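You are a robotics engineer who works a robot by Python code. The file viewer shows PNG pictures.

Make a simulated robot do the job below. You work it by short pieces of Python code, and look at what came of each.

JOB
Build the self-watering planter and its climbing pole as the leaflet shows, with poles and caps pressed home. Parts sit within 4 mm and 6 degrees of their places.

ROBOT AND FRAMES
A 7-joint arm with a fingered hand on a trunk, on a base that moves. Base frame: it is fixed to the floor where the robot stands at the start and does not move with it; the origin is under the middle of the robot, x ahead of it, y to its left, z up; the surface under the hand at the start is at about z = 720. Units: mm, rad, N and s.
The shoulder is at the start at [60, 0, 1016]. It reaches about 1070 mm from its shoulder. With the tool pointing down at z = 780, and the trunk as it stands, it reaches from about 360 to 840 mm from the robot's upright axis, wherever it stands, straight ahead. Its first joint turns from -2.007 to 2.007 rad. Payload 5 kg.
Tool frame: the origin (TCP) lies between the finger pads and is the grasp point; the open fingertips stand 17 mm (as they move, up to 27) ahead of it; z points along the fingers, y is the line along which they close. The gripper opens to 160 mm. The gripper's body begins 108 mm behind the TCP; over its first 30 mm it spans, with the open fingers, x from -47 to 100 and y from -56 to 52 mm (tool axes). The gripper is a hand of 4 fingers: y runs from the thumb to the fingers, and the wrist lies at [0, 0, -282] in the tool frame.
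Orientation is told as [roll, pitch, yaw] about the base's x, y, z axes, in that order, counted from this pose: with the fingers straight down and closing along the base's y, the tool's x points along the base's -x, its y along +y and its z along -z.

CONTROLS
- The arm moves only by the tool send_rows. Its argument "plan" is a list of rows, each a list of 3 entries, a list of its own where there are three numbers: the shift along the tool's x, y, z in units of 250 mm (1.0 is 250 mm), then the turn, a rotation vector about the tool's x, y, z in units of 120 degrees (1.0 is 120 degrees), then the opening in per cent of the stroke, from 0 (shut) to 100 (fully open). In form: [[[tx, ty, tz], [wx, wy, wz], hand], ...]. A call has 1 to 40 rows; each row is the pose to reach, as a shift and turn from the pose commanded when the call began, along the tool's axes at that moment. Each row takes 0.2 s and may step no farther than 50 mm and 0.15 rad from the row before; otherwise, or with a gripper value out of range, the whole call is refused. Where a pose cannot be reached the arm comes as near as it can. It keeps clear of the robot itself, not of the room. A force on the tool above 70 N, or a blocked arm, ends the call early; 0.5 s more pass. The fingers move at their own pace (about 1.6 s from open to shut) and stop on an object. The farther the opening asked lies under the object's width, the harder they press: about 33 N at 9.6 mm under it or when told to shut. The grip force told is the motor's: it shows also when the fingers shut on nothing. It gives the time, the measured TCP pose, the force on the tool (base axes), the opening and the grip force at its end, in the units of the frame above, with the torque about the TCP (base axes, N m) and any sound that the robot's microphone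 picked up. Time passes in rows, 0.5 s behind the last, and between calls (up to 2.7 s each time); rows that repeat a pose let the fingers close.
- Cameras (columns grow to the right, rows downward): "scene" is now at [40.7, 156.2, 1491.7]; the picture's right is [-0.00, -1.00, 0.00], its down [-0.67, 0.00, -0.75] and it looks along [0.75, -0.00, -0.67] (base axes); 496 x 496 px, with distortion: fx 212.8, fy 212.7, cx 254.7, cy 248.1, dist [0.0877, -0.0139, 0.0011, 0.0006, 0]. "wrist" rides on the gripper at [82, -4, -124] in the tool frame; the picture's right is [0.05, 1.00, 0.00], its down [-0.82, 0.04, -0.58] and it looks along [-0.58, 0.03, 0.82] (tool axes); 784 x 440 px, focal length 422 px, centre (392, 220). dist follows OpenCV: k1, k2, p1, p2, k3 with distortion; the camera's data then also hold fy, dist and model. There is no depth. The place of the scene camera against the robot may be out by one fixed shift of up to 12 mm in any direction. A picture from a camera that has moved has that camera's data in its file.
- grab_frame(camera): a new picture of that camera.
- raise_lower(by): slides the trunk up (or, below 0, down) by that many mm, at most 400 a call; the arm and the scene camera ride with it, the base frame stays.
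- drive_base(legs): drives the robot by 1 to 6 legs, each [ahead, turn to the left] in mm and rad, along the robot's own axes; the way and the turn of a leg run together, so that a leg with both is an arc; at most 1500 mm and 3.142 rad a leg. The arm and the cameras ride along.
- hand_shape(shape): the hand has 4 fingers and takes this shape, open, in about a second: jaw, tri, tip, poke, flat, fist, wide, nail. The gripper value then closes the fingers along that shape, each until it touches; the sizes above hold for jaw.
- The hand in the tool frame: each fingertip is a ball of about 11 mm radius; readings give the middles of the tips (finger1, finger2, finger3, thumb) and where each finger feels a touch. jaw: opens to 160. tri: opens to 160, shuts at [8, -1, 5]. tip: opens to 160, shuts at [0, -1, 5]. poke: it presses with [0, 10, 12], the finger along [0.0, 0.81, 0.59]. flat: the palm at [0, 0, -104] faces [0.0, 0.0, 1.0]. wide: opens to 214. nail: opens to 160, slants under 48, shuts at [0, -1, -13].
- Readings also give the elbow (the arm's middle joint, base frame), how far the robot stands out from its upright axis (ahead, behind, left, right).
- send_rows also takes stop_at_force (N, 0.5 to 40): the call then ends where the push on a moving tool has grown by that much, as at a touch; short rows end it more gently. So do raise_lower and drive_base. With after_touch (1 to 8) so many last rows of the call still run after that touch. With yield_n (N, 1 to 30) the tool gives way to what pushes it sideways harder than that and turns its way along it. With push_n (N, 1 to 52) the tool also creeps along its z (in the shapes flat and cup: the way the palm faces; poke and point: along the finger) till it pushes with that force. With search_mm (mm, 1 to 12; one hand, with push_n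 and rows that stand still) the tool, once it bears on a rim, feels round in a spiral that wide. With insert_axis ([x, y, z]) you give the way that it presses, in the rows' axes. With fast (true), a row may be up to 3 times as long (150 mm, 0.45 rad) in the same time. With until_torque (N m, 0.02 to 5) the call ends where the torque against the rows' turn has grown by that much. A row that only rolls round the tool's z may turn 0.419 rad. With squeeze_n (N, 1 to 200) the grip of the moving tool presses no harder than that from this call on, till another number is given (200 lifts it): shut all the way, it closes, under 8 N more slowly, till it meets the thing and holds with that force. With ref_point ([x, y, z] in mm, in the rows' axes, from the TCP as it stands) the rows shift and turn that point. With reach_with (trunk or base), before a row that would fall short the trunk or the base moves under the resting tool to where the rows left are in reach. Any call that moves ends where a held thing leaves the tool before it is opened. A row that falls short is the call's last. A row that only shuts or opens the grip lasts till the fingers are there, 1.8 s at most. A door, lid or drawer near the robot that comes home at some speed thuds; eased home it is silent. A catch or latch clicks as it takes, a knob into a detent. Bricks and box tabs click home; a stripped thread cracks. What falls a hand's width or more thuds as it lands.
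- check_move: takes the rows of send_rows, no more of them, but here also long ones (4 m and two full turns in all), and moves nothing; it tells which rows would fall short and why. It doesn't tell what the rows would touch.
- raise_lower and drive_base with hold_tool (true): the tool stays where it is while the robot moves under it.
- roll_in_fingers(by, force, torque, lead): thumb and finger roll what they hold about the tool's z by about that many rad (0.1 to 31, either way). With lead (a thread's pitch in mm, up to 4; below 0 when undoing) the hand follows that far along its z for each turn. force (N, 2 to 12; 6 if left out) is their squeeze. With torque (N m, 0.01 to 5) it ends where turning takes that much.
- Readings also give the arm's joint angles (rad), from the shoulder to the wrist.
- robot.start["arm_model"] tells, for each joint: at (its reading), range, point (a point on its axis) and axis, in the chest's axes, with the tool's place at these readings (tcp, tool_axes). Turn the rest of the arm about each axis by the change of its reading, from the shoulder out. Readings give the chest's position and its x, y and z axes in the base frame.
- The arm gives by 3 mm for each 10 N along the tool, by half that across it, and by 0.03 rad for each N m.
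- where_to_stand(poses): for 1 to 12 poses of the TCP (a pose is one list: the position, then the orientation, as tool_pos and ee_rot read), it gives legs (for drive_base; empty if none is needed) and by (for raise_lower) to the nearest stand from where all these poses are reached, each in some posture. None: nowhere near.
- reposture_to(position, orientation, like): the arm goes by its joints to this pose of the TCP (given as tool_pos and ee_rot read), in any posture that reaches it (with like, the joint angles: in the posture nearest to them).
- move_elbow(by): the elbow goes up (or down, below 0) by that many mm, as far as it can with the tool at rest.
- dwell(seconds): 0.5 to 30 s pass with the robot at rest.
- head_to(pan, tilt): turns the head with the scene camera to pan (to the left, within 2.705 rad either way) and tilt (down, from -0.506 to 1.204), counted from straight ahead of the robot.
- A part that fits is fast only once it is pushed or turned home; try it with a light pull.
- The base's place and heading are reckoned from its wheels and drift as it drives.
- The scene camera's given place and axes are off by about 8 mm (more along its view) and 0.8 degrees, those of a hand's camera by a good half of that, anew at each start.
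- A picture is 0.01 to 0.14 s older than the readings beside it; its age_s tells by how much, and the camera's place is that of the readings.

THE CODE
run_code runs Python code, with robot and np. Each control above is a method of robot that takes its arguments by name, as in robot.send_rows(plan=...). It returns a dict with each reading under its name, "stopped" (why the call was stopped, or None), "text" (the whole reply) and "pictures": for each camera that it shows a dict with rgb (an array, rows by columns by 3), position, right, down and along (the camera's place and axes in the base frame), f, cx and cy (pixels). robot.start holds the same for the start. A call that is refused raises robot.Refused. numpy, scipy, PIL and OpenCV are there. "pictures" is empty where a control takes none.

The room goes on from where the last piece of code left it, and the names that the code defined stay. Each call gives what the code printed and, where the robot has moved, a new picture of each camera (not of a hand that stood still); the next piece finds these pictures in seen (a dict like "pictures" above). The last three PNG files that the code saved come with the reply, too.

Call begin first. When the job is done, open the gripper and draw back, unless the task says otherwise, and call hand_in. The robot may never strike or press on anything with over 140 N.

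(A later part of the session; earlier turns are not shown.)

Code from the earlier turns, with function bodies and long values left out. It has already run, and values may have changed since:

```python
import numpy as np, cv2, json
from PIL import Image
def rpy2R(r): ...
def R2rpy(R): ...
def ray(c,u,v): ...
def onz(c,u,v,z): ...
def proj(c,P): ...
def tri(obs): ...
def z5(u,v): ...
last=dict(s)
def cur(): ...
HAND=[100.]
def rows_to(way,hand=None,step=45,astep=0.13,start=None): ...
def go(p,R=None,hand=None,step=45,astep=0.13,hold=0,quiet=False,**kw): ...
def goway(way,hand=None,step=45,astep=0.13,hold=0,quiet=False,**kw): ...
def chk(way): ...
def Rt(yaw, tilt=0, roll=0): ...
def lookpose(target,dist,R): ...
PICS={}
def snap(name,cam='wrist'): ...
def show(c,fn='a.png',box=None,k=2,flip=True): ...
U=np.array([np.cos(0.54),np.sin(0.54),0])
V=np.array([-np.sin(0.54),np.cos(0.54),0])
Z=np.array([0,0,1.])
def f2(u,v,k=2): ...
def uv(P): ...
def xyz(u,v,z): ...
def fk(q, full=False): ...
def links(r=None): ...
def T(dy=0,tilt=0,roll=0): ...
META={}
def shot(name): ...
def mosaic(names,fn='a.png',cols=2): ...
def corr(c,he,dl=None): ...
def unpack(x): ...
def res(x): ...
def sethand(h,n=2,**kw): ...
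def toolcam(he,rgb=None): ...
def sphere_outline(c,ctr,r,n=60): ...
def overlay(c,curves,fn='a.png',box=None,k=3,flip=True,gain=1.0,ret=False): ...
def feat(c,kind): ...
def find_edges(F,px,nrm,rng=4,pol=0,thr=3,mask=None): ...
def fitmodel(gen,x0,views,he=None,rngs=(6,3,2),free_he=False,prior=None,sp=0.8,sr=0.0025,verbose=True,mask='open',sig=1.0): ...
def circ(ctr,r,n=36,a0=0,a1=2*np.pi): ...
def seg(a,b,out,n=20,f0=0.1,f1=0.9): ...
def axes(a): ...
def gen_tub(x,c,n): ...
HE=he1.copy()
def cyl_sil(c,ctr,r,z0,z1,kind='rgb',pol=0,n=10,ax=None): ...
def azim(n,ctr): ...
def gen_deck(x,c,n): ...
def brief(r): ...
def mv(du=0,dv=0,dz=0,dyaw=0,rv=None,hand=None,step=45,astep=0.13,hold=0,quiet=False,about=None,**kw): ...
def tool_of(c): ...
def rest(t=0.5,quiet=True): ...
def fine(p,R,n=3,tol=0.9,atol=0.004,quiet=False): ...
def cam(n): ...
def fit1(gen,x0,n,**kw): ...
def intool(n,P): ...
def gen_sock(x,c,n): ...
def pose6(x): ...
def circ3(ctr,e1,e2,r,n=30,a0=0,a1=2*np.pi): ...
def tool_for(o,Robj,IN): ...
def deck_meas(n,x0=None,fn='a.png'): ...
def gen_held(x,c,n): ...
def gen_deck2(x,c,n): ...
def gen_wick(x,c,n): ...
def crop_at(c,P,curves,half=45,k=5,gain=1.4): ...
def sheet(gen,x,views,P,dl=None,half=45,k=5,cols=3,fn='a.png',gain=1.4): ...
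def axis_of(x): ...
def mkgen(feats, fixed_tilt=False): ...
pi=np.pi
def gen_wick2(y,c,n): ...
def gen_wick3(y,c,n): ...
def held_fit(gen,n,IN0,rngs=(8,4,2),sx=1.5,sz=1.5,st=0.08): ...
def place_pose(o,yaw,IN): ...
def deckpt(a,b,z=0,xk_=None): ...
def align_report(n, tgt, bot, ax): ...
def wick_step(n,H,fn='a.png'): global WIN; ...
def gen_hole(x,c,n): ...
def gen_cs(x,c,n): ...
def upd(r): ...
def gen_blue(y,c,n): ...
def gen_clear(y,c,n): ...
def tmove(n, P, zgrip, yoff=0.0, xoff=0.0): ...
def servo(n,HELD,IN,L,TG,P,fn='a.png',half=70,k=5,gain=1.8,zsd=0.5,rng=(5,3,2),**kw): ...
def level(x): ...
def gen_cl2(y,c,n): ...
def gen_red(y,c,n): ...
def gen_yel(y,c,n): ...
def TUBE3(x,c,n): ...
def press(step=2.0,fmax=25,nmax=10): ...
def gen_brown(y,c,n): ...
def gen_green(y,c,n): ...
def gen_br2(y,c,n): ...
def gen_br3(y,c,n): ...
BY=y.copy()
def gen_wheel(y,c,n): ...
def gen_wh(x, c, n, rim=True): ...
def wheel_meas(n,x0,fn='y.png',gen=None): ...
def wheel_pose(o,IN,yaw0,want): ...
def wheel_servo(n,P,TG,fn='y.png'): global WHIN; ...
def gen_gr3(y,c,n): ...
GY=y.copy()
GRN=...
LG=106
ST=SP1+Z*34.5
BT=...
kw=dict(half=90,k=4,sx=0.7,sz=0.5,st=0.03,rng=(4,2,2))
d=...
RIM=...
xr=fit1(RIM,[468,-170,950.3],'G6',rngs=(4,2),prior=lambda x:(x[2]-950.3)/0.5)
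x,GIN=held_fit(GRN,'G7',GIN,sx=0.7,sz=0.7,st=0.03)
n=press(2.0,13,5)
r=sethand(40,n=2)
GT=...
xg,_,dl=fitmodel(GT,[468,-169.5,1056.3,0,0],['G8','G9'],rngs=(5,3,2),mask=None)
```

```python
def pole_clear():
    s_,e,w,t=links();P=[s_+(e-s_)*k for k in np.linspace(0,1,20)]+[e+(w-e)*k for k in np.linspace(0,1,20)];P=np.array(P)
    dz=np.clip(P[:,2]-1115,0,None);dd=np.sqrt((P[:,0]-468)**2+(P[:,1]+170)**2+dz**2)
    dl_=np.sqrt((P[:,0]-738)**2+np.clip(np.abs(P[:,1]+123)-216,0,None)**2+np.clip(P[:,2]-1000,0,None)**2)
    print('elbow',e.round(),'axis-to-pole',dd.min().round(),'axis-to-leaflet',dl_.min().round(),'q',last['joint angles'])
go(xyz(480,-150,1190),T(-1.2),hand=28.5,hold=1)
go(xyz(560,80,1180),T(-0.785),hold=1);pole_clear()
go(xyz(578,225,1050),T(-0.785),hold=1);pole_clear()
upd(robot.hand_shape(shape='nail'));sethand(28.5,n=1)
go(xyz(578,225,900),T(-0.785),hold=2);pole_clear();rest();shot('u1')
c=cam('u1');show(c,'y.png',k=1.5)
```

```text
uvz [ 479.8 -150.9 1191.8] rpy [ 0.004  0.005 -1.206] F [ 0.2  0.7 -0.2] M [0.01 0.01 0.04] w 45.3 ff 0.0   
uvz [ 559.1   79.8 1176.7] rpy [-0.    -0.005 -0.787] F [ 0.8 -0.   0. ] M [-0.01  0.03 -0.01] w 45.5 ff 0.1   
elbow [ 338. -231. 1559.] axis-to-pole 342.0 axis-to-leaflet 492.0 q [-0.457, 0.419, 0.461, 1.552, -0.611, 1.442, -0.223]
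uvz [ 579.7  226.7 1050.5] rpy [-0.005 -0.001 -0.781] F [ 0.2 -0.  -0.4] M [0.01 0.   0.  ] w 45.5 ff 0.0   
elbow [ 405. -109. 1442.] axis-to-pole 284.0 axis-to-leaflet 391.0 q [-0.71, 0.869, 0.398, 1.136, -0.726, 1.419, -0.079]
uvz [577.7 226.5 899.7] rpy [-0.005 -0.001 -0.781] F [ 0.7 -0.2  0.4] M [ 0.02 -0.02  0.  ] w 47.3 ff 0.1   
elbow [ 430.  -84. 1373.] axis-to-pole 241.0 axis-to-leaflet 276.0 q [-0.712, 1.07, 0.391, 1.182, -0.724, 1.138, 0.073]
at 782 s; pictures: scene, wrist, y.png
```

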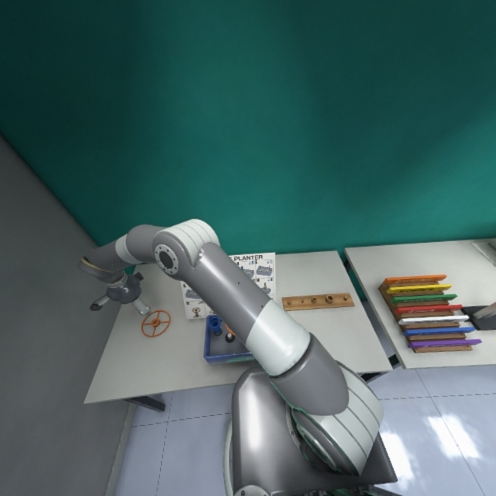

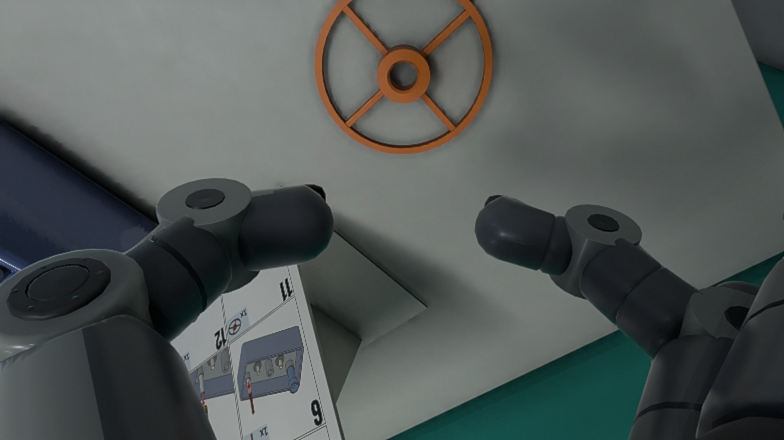

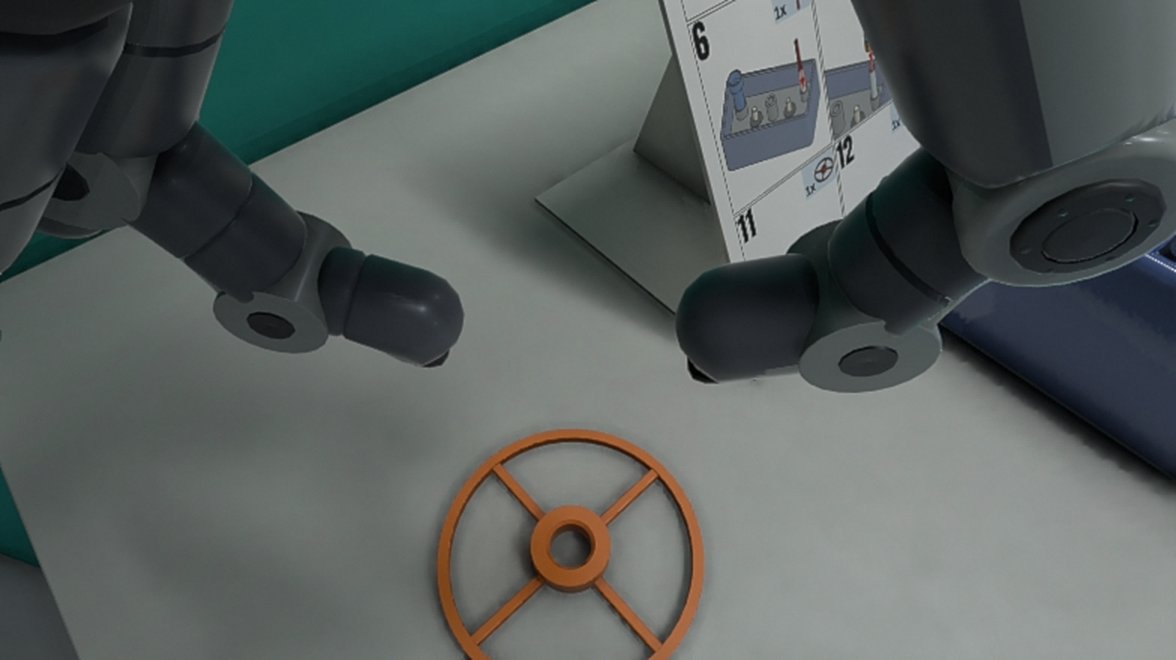

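```python
P=uv(onz(cam('u1'),403,75,734.5));print(P)
x=fit1(gen_wh,[P[0],P[1],734.5,0,0,0.03],'u1',rngs=(6,3,2),prior=lambda x:np.r_[(x[2]-734.7)/0.7,x[3]/0.003,x[4]/0.003])
PW2=xyz(x[0],x[1],0);A2=x[5];YAW2=A2-pi/4
go(PW2+Z*810,T(YAW2),step=15,hold=1);pole_clear()
go(PW2+Z*755,T(YAW2),step=10,hold=1,stop_at_force=3);fine(PW2+Z*755,T(YAW2));pole_clear();shot('u2')
x=fit1(gen_wh,[*uv(PW2)[:2],735,0,0,A2],'u2',rngs=(6,3,2),prior=lambda x:np.r_[(x[2]-735)/1.0,x[3]/0.003,x[4]/0.003]);print(intool('u2',xyz(*x[:3])))
d=tmove('u2',xyz(*x[:3]),20.6);mv(0.7*d[0],0.7*d[1],-22,step=4,stop_at_force=2.5,hold=1)
r=mv(dz=-18,step=1,stop_at_force=2);rest(quiet=False);pole_clear();shot('u3')
x=fit1(gen_wh,[*uv(PW2)[:2],735,0,0,A2],'u3',rngs=(6,3,2),prior=lambda x:np.r_[(x[2]-735)/1.5,x[3]/0.01,x[4]/0.01]);print(intool('u3',xyz(*x[:3])))
```

```text
[581.07  227.055 734.5  ]
x [581.919 226.4   734.605   0.     -0.      0.014] 
sd [0.186 0.187 0.586 0.003 0.003 0.003] n 79 med 0.09
uvz [580.2 225.9 807.2] rpy [ 0.005 -0.001 -0.782] F [-0.1 -0.3  0.1] M [0.04 0.01 0.01] w 47.3 ff 0.1   
elbow [ 441.  -67. 1318.] axis-to-pole 205.0 axis-to-leaflet 226.0 q [-0.73, 1.218, 0.36, 1.136, -0.719, 1.0, 0.129]
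uvz [581.9 226.1 759. ] rpy [ 0.001  0.003 -0.767] F [ 0.2 -0.   0.1] M [-0.01 -0.01 -0.02] w 47.3 ff 0.0   
uvz [582.2 225.9 754.4] rpy [ 0.     0.004 -0.775] F [ 0.1 -0.3  0.4] M [ 0.    0.04 -0.02] w 47.3 ff 0.0   
elbow [ 444.  -58. 1276.] axis-to-pole 178.0 axis-to-leaflet 207.0 q [-0.744, 1.332, 0.347, 1.047, -0.716, 0.969, 0.119]
x [582.138 226.351 733.667   0.     -0.      0.015] 
sd [0.103 0.104 0.234 0.003 0.003 0.002] n 92 med 0.19
[-0.48   1.024 20.114]
uvz [583.6 227.5 734.6] rpy [ 0.     0.004 -0.775] F [0.4 0.2 0.5] M [-0.    0.01  0.  ] w 47.3 ff 0.1   
uvz [583.4 229.9 719.1] rpy [ 0.     0.004 -0.775] F [ 0.6 -0.2  1.8] M [0.01 0.03 0.  ] w 47.3 ff 0.0 touch [None, [-4.2, 27.5, -1.5], None, [-0.1, -58.9, -7.0]]  STOP stopped in row 16: the force on the tool changed by as much as was asked; the commanded pose now lies on the r
uvz [583.4 229.9 719.3] rpy [ 0.002  0.004 -0.775] F [ 0.5 -1.6  2.1] M [0.01 0.   0.01] w 47.1 ff 0.0 touch [None, [-2.0, 27.2, -1.1], None, None]  
elbow [ 443.  -53. 1243.] axis-to-pole 159.0 axis-to-leaflet 201.0 q [-0.757, 1.417, 0.339, 0.969, -0.714, 0.956, 0.108]
x [581.259 226.646 735.237  -0.001  -0.002   0.016] 
sd [0.101 0.106 0.203 0.004 0.004 0.003] n 102 med 0.27
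[ -0.519  -1.4   -15.914]
at 796 s; pictures: scene, wrist
```

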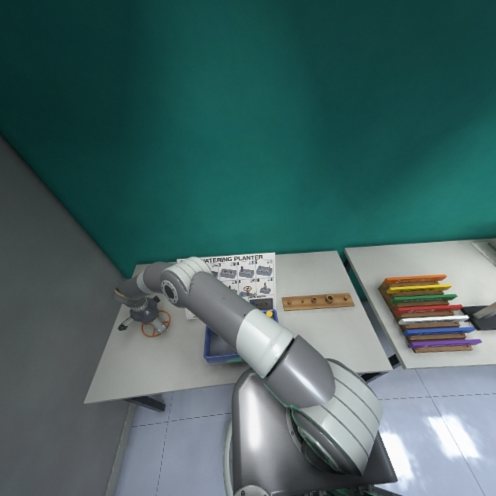

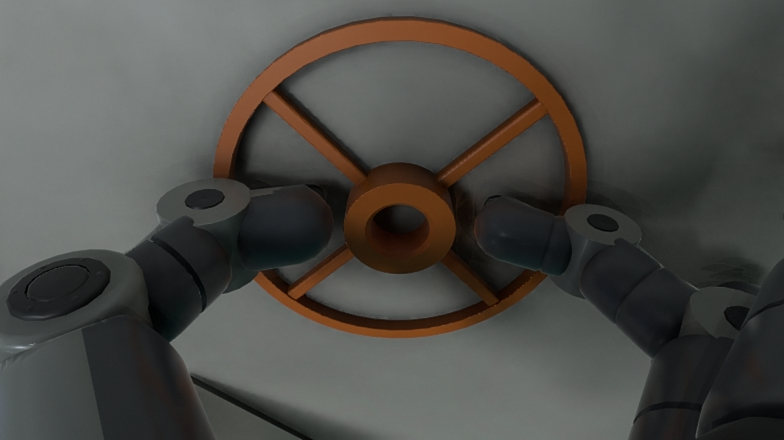

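```python
r=upd(robot.send_rows(plan=[[[0,0,0],[0,0,0],28.5]]*3,push_n=3));brief(r)
HAND[0]=0
r=upd(robot.send_rows(plan=[[[0,0,0],[0,0,0],0.]]*8,push_n=3,squeeze_n=8));brief(r)
mv(dz=24,step=6,hold=2);rest(1.0,quiet=False);shot('u4')
pt,Rl=tool_of(PICS['u4']);x,WHIN=wheel_meas('u4',[*uv(pt+Rl@np.array([0,0,-16])),0,0,A2])
```

```text
uvz [583.3 229.8 719.3] rpy [ 0.002  0.004 -0.775] F [0.5 0.8 2.6] M [ 0.02 -0.07  0.04] w 47.2 ff 0.2 touch [None, [-2.2, 26.9, -1.2], None, [-1.0, -59.1, -7.3]]  
uvz [585.7 230.  724.3] rpy [ 0.029 -0.001 -0.774] F [2.2 1.8 6. ] M [ 0.52 -0.45 -0.02] w 29.6 ff 8.2 touch [[30.3, 107.1, 5.7], [-0.4, 15.8, -12.3], [-30.0, 108.3, 6.0], [0.8, -19.0, -14.3]]  
uvz [582.8 227.2 745. ] rpy [ 0.004 -0.001 -0.771] F [ 0.2 -0.4 -0.4] M [0.   0.02 0.01] w 29.6 ff 8.1 touch [None, [-0.6, 15.9, -12.9], None, [0.0, -18.7, -14.1]]  
uvz [582.9 227.1 744.9] rpy [ 0.004 -0.001 -0.771] F [-0.7  0.9 -0.9] M [ 0.01 -0.03  0.01] w 29.6 ff 7.9 touch [None, [-0.7, 16.9, -12.0], None, [0.9, -19.9, -13.5]]  
x [581.708 226.799 759.604  -0.013  -0.004   0.018] 
sd [0.092 0.101 0.225 0.004 0.005 0.003] n 97 med 0.24
in tool (array([ -0.   ,  -1.078, -16.331]), array([ 0.006, -0.01 , -1.   ]), array([-0.702,  0.712,  0.002]))
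at 802 s; pictures: scene, wrist, y.png
```

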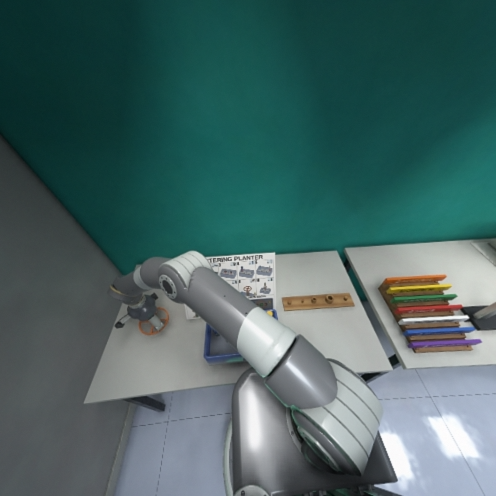

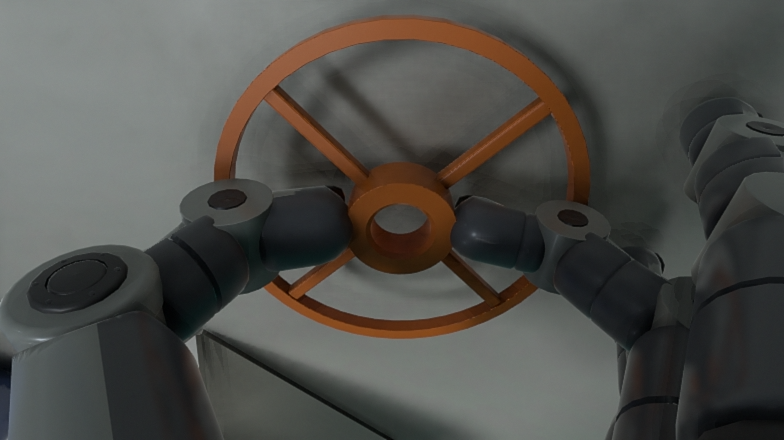

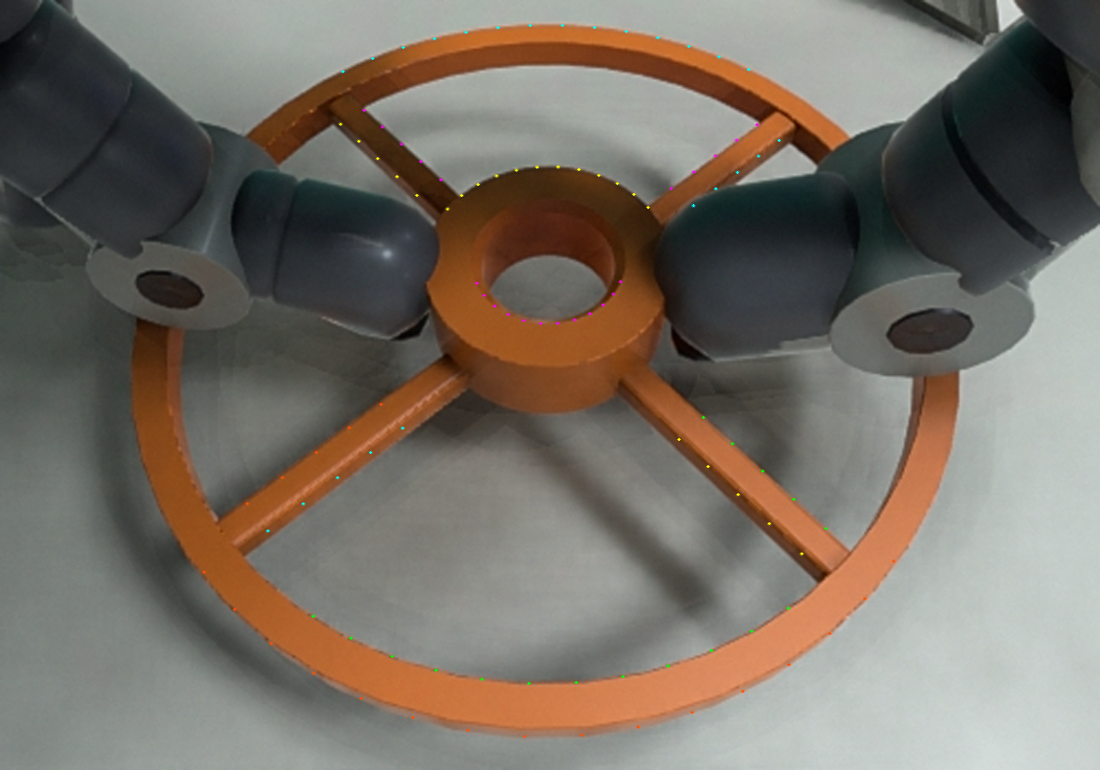

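```python
SP2=xyz(468.2,-170.3,1056.0)
go(xyz(575,220,1150),T(YAW2),step=20,hold=1);pole_clear()
pW,RW=wheel_pose(SP2+Z*(34.7+13.4+30),WHIN,-0.78,0.004)
chk([(pW+Z*25,RW),(pW,RW),(pW-Z*66,RW)])
goway([(pW+Z*25,RW),(pW,RW)],step=20,hold=2);fine(pW,RW);pole_clear()
SHO2=mkgen([('c',0,8.55,-1.1,1.1,'rgb',0,14),('s',-50,-3,GY[5],'rgb',0,10)])
d,x=wheel_servo('u5',SP2,SHO2,None)
mv(d[0],d[1],d[2]+34.7+6,dyaw=0.004-x[5],step=5,stop_at_force=2,hold=1);rest()
for i in range(4):
    d,x=wheel_servo('u6',SP2,SHO2)
    if np.hypot(d[0],d[1])<0.7: break
    mv(0.8*d[0],0.8*d[1],0,hold=1,quiet=True);rest()
```

```text
uvz [ 576.2  222.9 1149.6] rpy [ 0.004 -0.001 -0.771] F [-0.1  0.5 -0.6] M [ 0.   -0.01 -0.01] w 29.6 ff 8.1 touch [None, [-0.1, 16.3, -11.7], None, [-0.3, -19.3, -13.3]]  
elbow [ 382. -121. 1473.] axis-to-pole 304.0 axis-to-leaflet 481.0 q [-0.735, 0.77, 0.375, 1.04, -0.756, 1.639, -0.204]
every row is in reach
fingertips at the last pose, as now bent (base frame): [[485.0, 196.0, 1048.0], [495.0, 116.0, 1064.0], [541.0, 177.0, 1047.0], [482.0, 65.0, 1067.0]]
uvz [ 467.8 -171.1 1118.4] rpy [-0.018  0.009 -0.79 ] F [-0.4 -0.1 -0.7] M [ 0.01 -0.01  0.  ] w 29.5 ff 7.7 touch [None, [0.1, 16.1, -11.9], None, [-0.3, -17.5, -13.8]]  
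uvz [ 469.9 -168.9 1117.7] rpy [-0.011  0.004 -0.784] F [ 0.2 -1.  -0.9] M [ 0.01 -0.02 -0.05] w 29.5 ff 8.0 touch [None, [-0.3, 15.8, -11.4], None, [-0.1, -18.2, -13.5]]  
elbow [ 176. -324. 1610.] axis-to-pole 285.0 axis-to-leaflet 480.0 q [-0.197, -0.094, 0.279, 2.32, -0.258, 1.08, -0.602]
wheel [ 469.401 -169.841 1134.8      0.015    0.012    0.005] [ -0.179  -0.659 -16.039] pole [ 468.223 -169.637 1056.125]
d [ -0.981   0.366 -65.277]
uvz [ 468.4 -169.1 1093.7] rpy [-0.011  0.005 -0.792] F [ 0.3 -0.3 -0.1] M [-0.02  0.01  0.01] w 29.5 ff 8.1 touch [None, [-0.1, 15.8, -12.5], None, [-0.1, -18.5, -14.3]]  
wheel [ 467.698 -169.956 1109.987    0.013    0.011   -0.   ] [ -0.192  -0.782 -16.17 ] pole [ 468.532 -169.252 1056.035]
d [  1.014   0.847 -40.553]
wheel [ 467.867 -169.468 1109.104    0.018    0.012    0.   ] [ -0.173  -0.715 -16.227] pole [ 468.172 -169.791 1055.979]
d [  0.541  -0.165 -39.729]
at 819 s; pictures: scene, wrist, y.png
```

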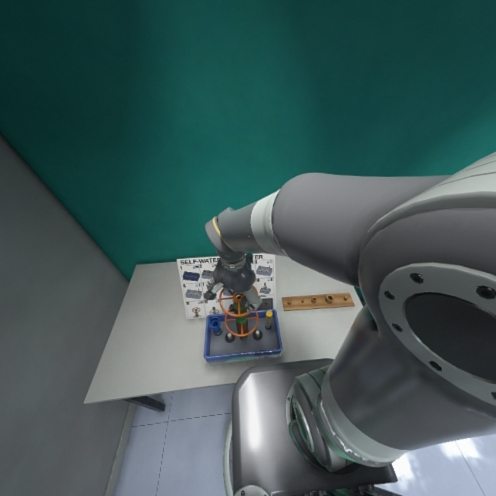

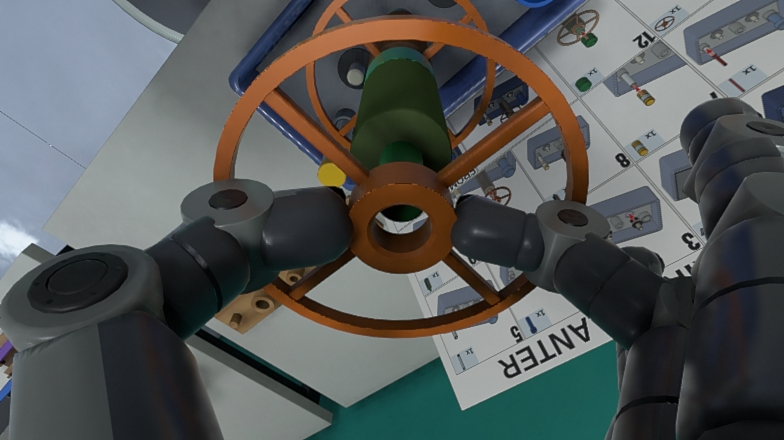

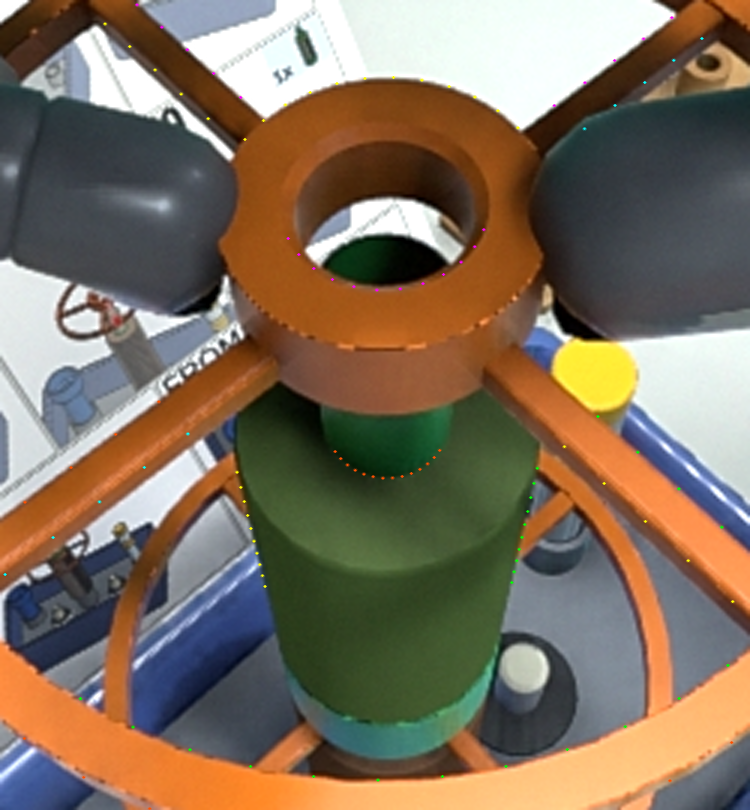

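```python
r=mv(0.3,-0.1,d[2]-3,step=1.5,stop_at_force=2.5);rest(quiet=False);shot('u7')
pt,Rl=tool_of(PICS['u7']);x,_=wheel_meas('u7',[*uv(pt+Rl@WHIN[0]),0,0,0.0],None)
if x[2]<1072.5:
    r=sethand(27,n=2);brief(r)
    mv(dz=70,step=6,stop_at_force=3);rest();shot('u8')
    x,_=wheel_meas('u8',[468.2,-170,1070,0,0,0.0],'y.png')
```

```text
uvz [ 469.8 -169.1 1053.6] rpy [-0.011  0.003 -0.792] F [-0.5 -0.1  0.6] M [-0.05  0.03 -0.02] w 29.6 ff 8.4 touch [None, [0.1, 15.4, -11.9], None, [-0.1, -18.7, -13.6]]  STOP stopped in row 29: the force on the tool changed by as much as was asked; the commanded pose now lies on the r
uvz [ 469.7 -169.1 1053.6] rpy [-0.011  0.003 -0.792] F [-0.3 -0.2  1.2] M [-0.05  0.01  0.01] w 29.6 ff 8.0 touch [None, [0.7, 16.2, -11.6], None, [0.4, -17.9, -13.9]]  
x [ 468.516 -170.107 1070.499    0.      -0.005    0.002] 
sd [0.108 0.111 0.206 0.005 0.005 0.003] n 86 med 0.28
in tool (array([ -0.046,  -1.24 , -16.734]), array([ 0.002, -0.014, -1.   ]), array([-0.703,  0.712, -0.011]))
uvz [ 469.8 -169.1 1053.5] rpy [-0.011  0.003 -0.792] F [-0.2  0.7  0.2] M [-0.03 -0.01  0.01] w 41.5 ff 0.0   
uvz [ 468.9 -168.  1123.5] rpy [-0.011  0.003 -0.792] F [-0.5  0.4 -0.3] M [0.   0.   0.02] w 41.5 ff 0.1   
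x [ 468.499 -169.498 1068.844    0.004   -0.002   -0.005] 
sd [0.15  0.146 0.426 0.009 0.01  0.004] n 82 med 0.18
in tool (array([-0.444, -1.062, 54.335]), array([-0.001, -0.01 , -1.   ]), array([-0.706,  0.708, -0.011]))
at 831 s; pictures: scene, wrist, y.png
```

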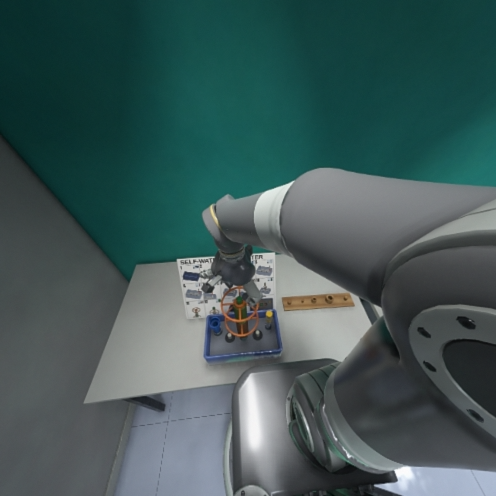

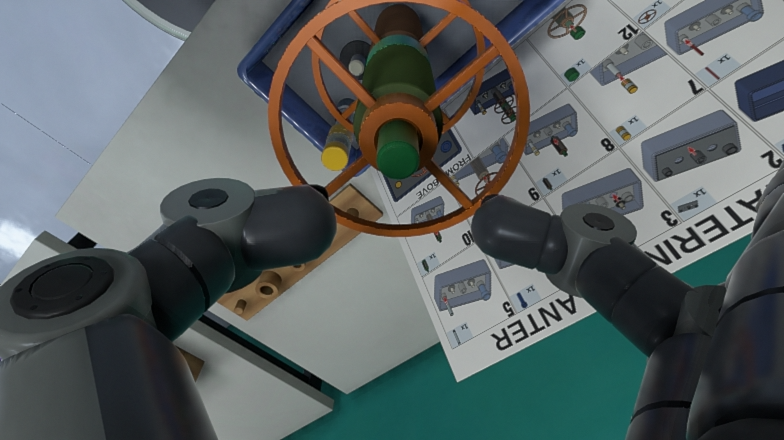

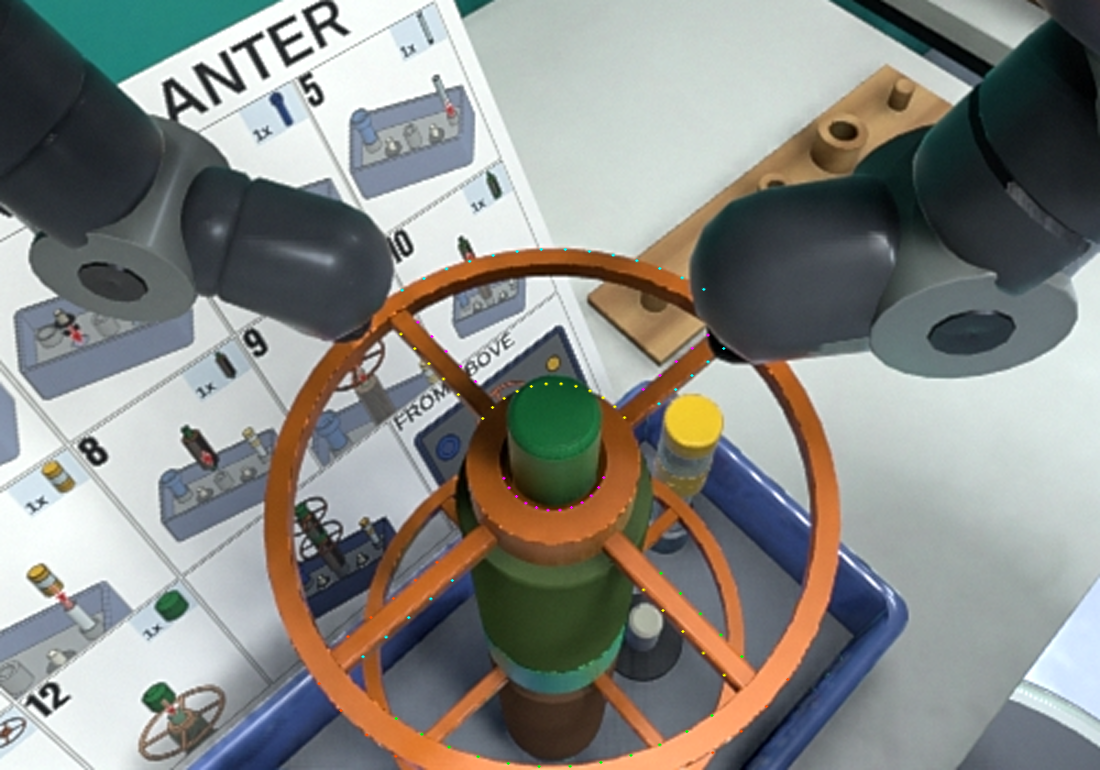

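```python
import inspect
P=xyz(857,-175,740)
ims=[]
for n in ['g1','g2','g3','g4','g5']:
    c=cam(n);print(n,uv(c['position']).round(),proj(c,P))
    ims.append(crop_at(c,P,[],half=50,k=4,gain=1.6))
Image.fromarray(np.concatenate([np.concatenate(ims[:3],1),np.concatenate(ims[3:]+[ims[0]*0],1)],0)).save('a.png')
show(PICS['leaf2'],'y.png',k=2,flip=True)
```

```text
g1 [ 806.  120. 1204.] [[420.114 202.366]]
g2 [ 791.   17. 1227.] [[437.318 124.88 ]]
g3 [ 749.  -68. 1205.] [[285.058  45.313]]
g4 [781. -67. 941.] [[163.566 107.522]]
g5 [781. -68. 902.] [[124.102 139.166]]
at 831 s; pictures: a.png, y.png
```

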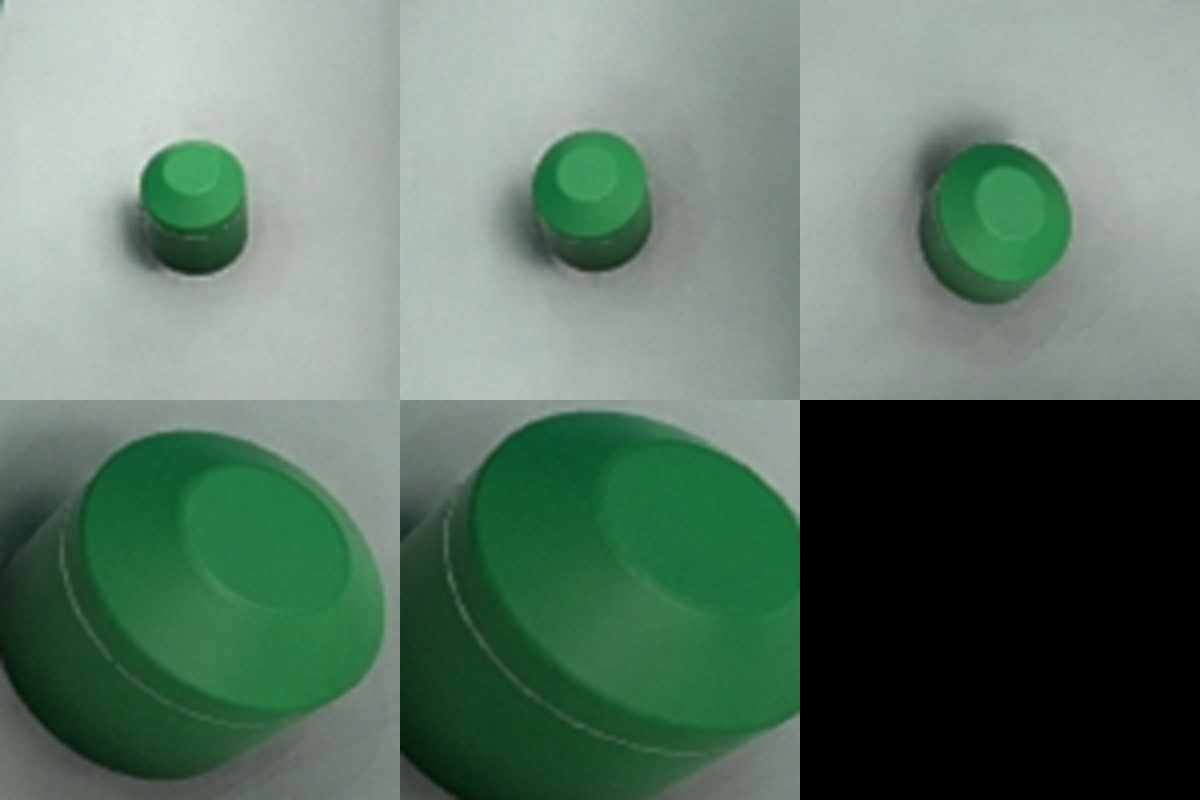

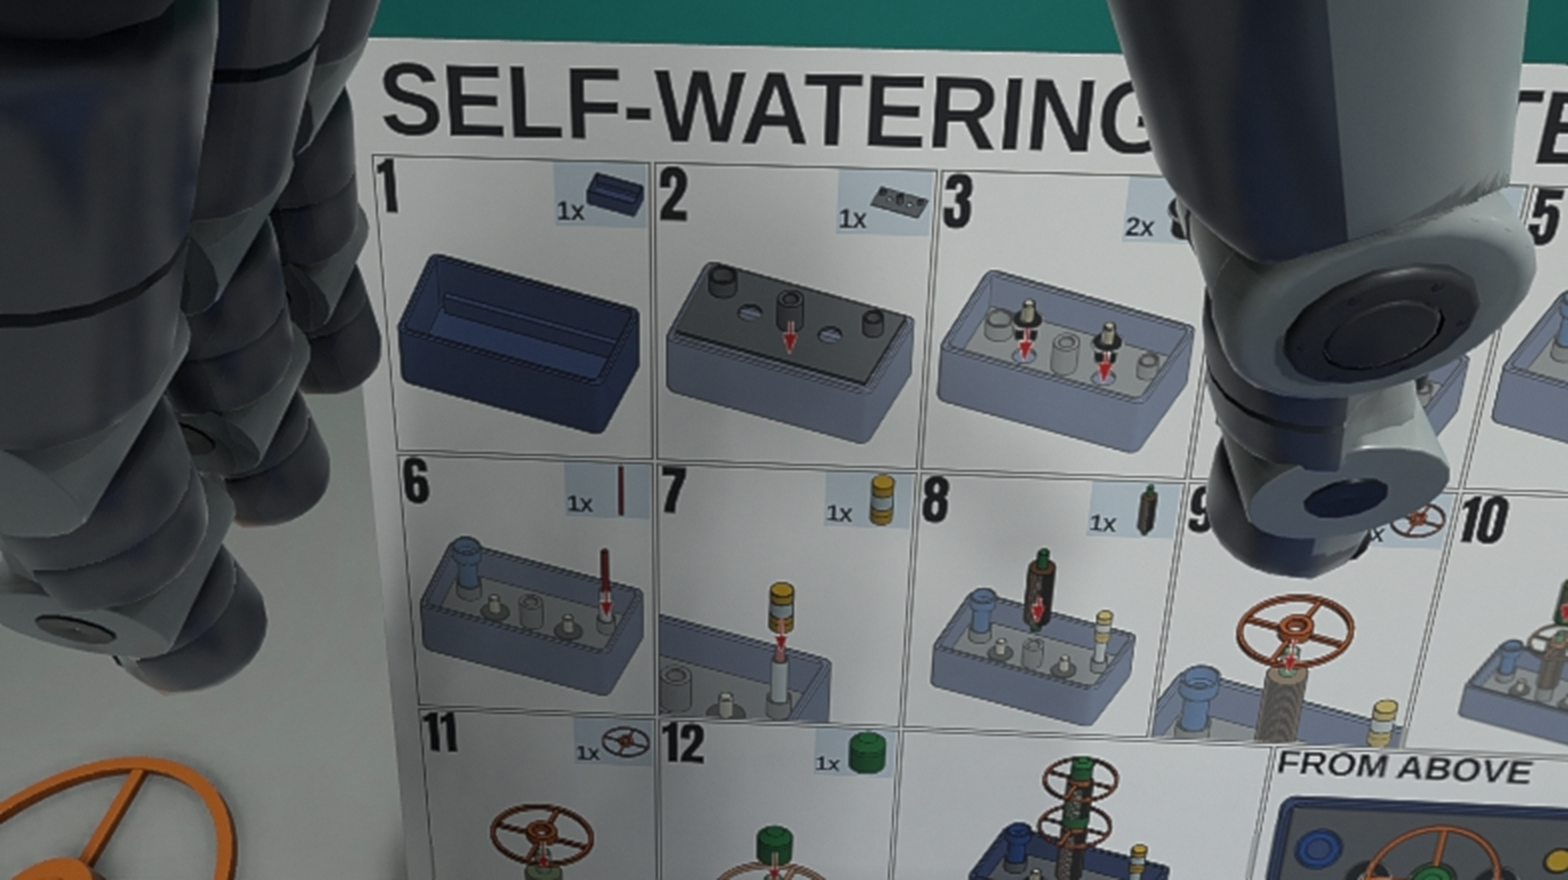

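```python
def capfe(r,h1,h2,r2):
    return [('c',0,r,-60,60,'green',-1,14),('s',4,h1-4,r,'green',-1,8),('c',h1,r,-70,70,'gray',-1,14),('c',h2,r2,-70,70,'gray',0,12)]
```

```text
at 831 s; pictures: none, as the robot has not moved
```

```python
def capfe(r,h1,h2,r2):
    return [('c',0,r,-1.1,1.1,'rgb',0,14),('s',4,h1-2,r,'green',-1,8),('c',h1,r,-1.2,1.2,'green',-1,14),('c',h1,r,1.7,2.2,'green',-1,5),('c',h1,r,-2.2,-1.7,'green',-1,5),('c',h2,r2,-3.1,3.1,'green',0,20)]
def gen_cap(x,c,n):
    return mkgen(capfe(*x[2:6]))([x[0],x[1],720.5],c,n)
x0=[857,-175,15,27,33,7]
vs=['g1','g2','g3','g4','g5']
xc,_,dl=fitmodel(gen_cap,x0,vs,mask=None,rngs=(10,6,3,2),sp=2)
ims=[]
for n in vs:
    c=corr(PICS[n],HE,dl[n]);ims.append(crop_at(c,P,[g[0] for g in gen_cap(xc,c,n)],half=66,k=3,gain=1.6))
Image.fromarray(np.concatenate([np.concatenate(ims[:3],1),np.concatenate(ims[3:]+[ims[0]*0],1)],0)).save('a.png')
print(dl)
```

```text
x [ 856.54  -173.89    16.746   29.601   29.62    16.799] 
sd [0.98  1.038 0.092 0.322 0.314 0.103] n 338 med 0.12
{'g1': array([-0.716, -0.655,  0.956, -0.001,  0.   , -0.   ]), 'g2': array([-1.121, -0.327,  0.255, -0.   ,  0.001, -0.   ]), 'g3': array([ 0.242,  0.638,  0.329,  0.   , -0.   ,  0.   ]), 'g4': array([ 0.427, -0.169, -1.802,  0.   ,  0.   ,  0.   ]), 'g5': array([ 1.17 ,  0.514, -1.658,  0.   ,  0.   ,  0.   ])}
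at 831 s; pictures: a.png
```

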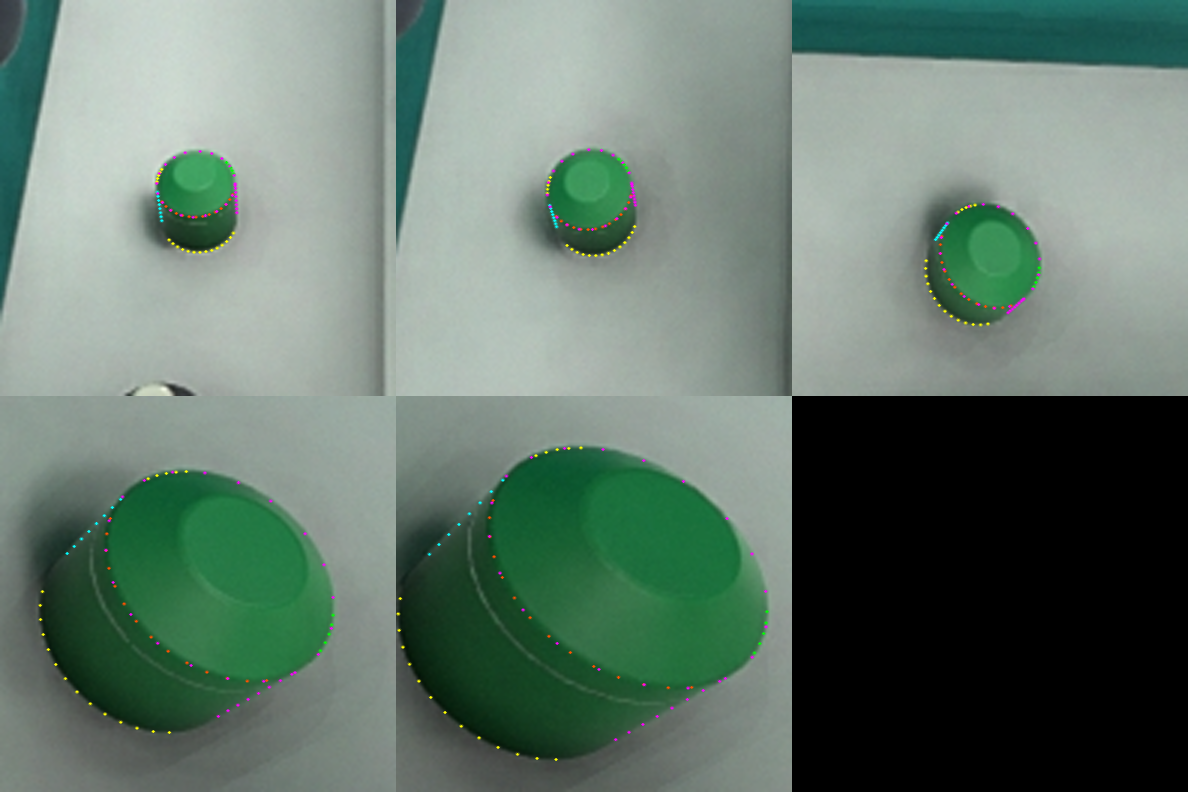

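```python
x0=[856.5,-173.9,16.75,29.6,36,8.3]
xc,_,dl=fitmodel(gen_cap,x0,vs,mask=None,rngs=(4,3,2),sp=2)
ims=[]
for n in vs:
    c=corr(PICS[n],HE,dl[n]);ims.append(crop_at(c,P,[g[0] for g in gen_cap(xc,c,n)],half=66,k=3,gain=1.6))
Image.fromarray(np.concatenate([np.concatenate(ims[:3],1),np.concatenate(ims[3:]+[ims[0]*0],1)],0)).save('a.png')
rest();mv(dz=70,step=15);pole_clear()
print([x.round() for x in links()])
for n in ['g3','g4','g5']: print(n,uv(META[n]['p']).round(),META[n]['q'])
```

```text
x [ 856.529 -173.883   16.745   29.592   29.627   16.784] 
sd [0.98  1.038 0.092 0.322 0.315 0.104] n 338 med 0.13
uvz [ 470.7 -168.2 1193.3] rpy [-0.009  0.003 -0.792] F [-0.6  0.1 -0.6] M [ 0.04 -0.03  0.  ] w 41.5 ff 0.0   
elbow [ 139. -333. 1608.] axis-to-pole 351.0 axis-to-leaflet 544.0 q [-0.199, -0.192, 0.257, 2.199, -0.325, 1.344, -0.709]
[array([ 177., -335., 1221.]), array([ 139., -333., 1608.]), array([ 473., -169., 1476.]), array([ 471., -170., 1194.])]
g3 [ 830.  -60. 1080.] [0.031, 1.033, 0.946, 0.984, -1.307, 1.724, -1.356]
g4 [860. -61. 814.] [-0.044, 1.45, 0.866, 0.819, -1.353, 1.393, -1.253]
g5 [862. -61. 777.] [-0.07, 1.52, 0.846, 0.752, -1.344, 1.358, -1.265]
at 833 s; pictures: scene, wrist, a.png
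```

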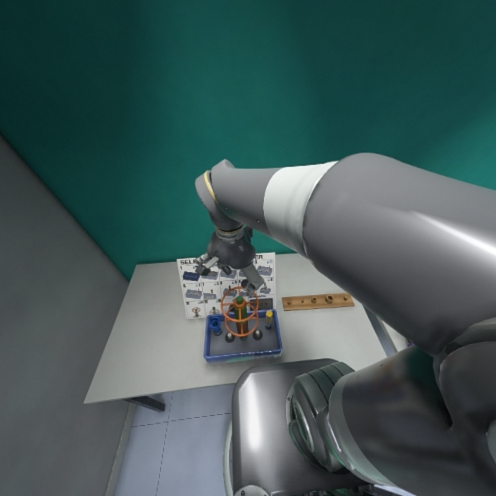

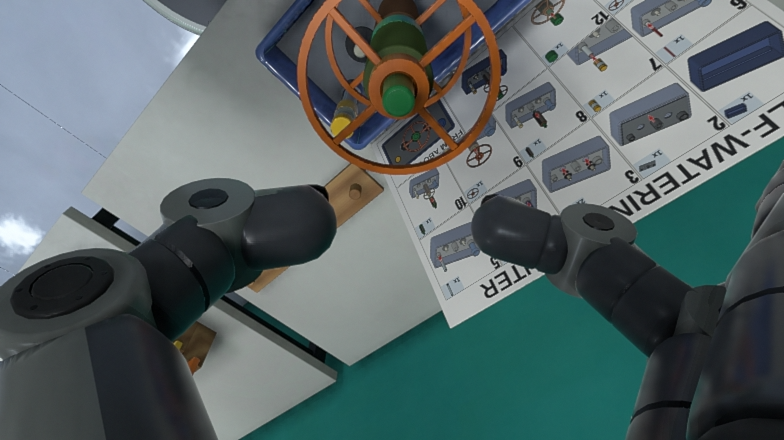

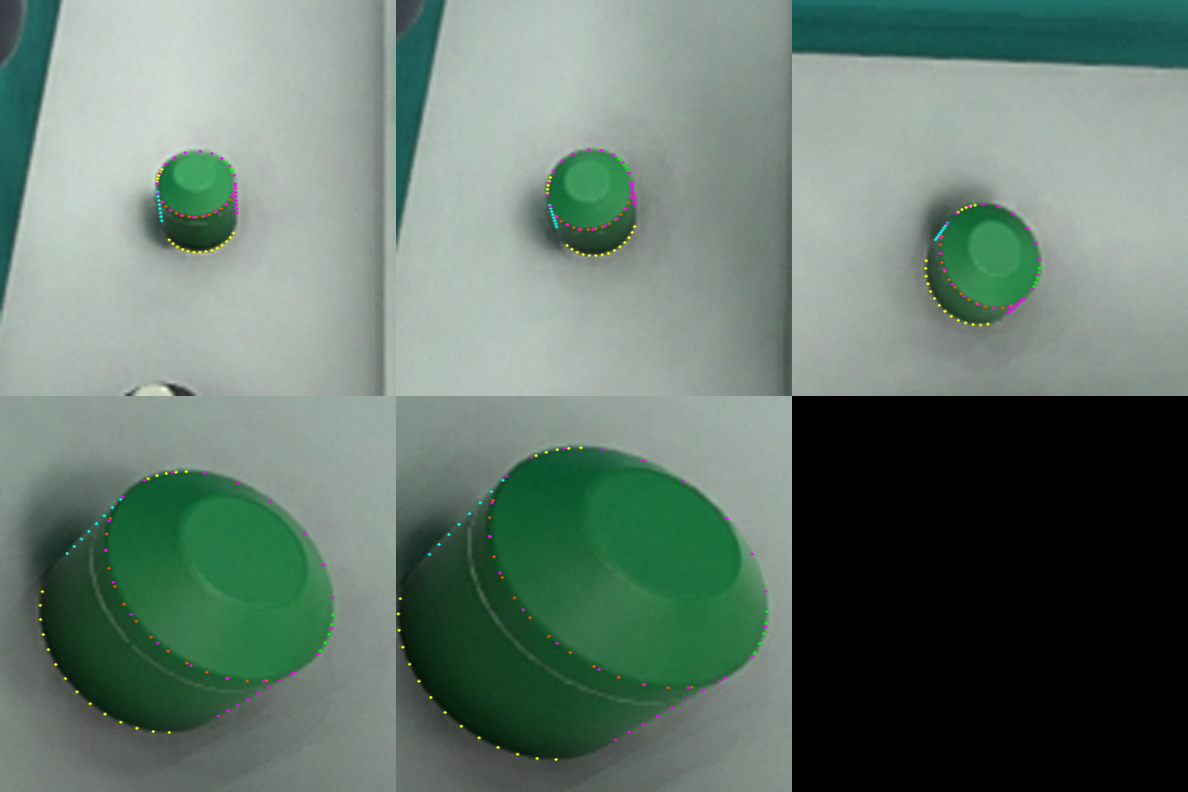

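```python
ims=[]
for n in ['g3','g4','g5']:
    c=corr(PICS[n],HE,dl[n])
    cs=[circ3(xyz(856.53,-173.88,720.5+h),U,V,8.3,30)[0] for h in (35.5,)]+[circ3(xyz(856.53,-173.88,720.5+25),U,V,16.75,30)[0]]
    ims.append(crop_at(c,P+Z*10,cs,half=66,k=3,gain=1.6))
Image.fromarray(np.concatenate(ims,1)).save('a.png')
upd(robot.hand_shape(shape='tip'));sethand(38,n=3);brief(last)
chk([(xyz(650,-174,1195),T(-0.4)),(xyz(856,-174,1130),T(0)),(xyz(856,-174,1000),T(0)),(xyz(856,-174,745),T(0))])
```

```text
uvz [ 470.6 -169.8 1193.3] rpy [-0.011  0.003 -0.792] F [ 0.1 -0.5  0.1] M [-0.    0.01  0.01] w 61.0 ff 0.1   
every row is in reach
fingertips at the last pose, as now bent (base frame): [[730.0, 384.0, 759.0], [799.0, 328.0, 738.0], [782.0, 415.0, 759.0], [843.0, 255.0, 740.0]]
at 837 s; pictures: scene, wrist, a.png
```

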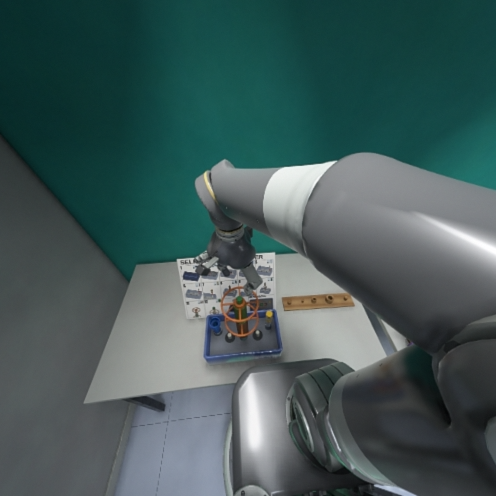

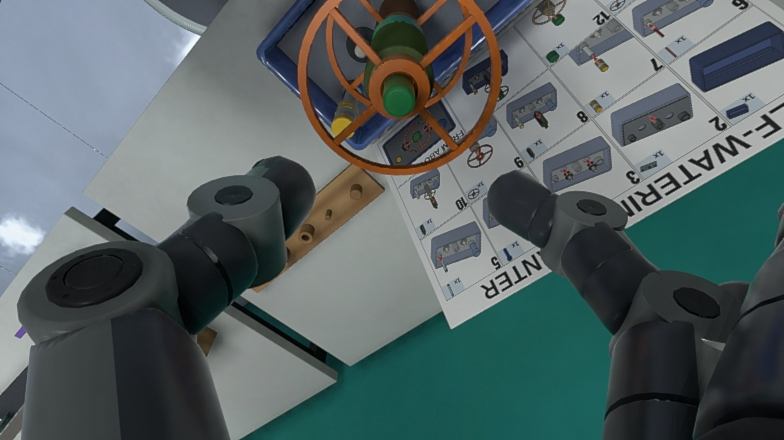

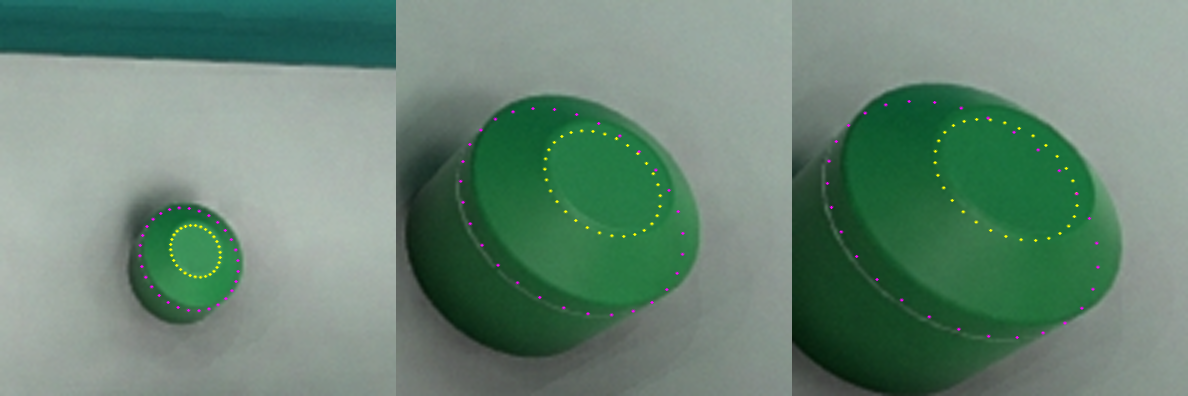

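```python
goway([(xyz(650,-174,1195),T(-0.4)),(xyz(856,-174,1130),T(0))],step=25,astep=0.07,hold=1);pole_clear()
go(xyz(856,-174,1060),T(0),step=15,hold=1);fine(xyz(856,-174,1060),T(0));pole_clear()
shot('C1');print([x.round() for x in links()])
```

```text
uvz [ 853.3 -173.3 1131. ] rpy [0.002 0.003 0.001] F [0.9 0.4 0.1] M [-0.    0.01  0.  ] w 60.7 ff 0.1   
elbow [ 479. -286. 1461.] axis-to-pole 300.0 axis-to-leaflet 426.0 q [-0.113, 0.806, 0.199, 0.993, -0.628, 1.621, -1.749]
uvz [ 855.8 -172.7 1055.6] rpy [0.002 0.001 0.001] F [-0.1  0.8 -0.1] M [0.03 0.01 0.  ] w 60.7 ff 0.0   
uvz [ 856.6 -173.8 1060.5] rpy [0.002 0.001 0.001] F [-0.2  0.3  0.4] M [ 0.03 -0.01 -0.03] w 60.7 ff 0.1   
elbow [ 493. -288. 1443.] axis-to-pole 292.0 axis-to-leaflet 363.0 q [-0.099, 0.862, 0.209, 1.079, -0.581, 1.443, -1.669]
[array([ 177., -335., 1221.]), array([ 493., -288., 1443.]), array([ 858., -175., 1343.]), array([ 857., -175., 1062.])]
at 847 s; pictures: scene, wrist
```

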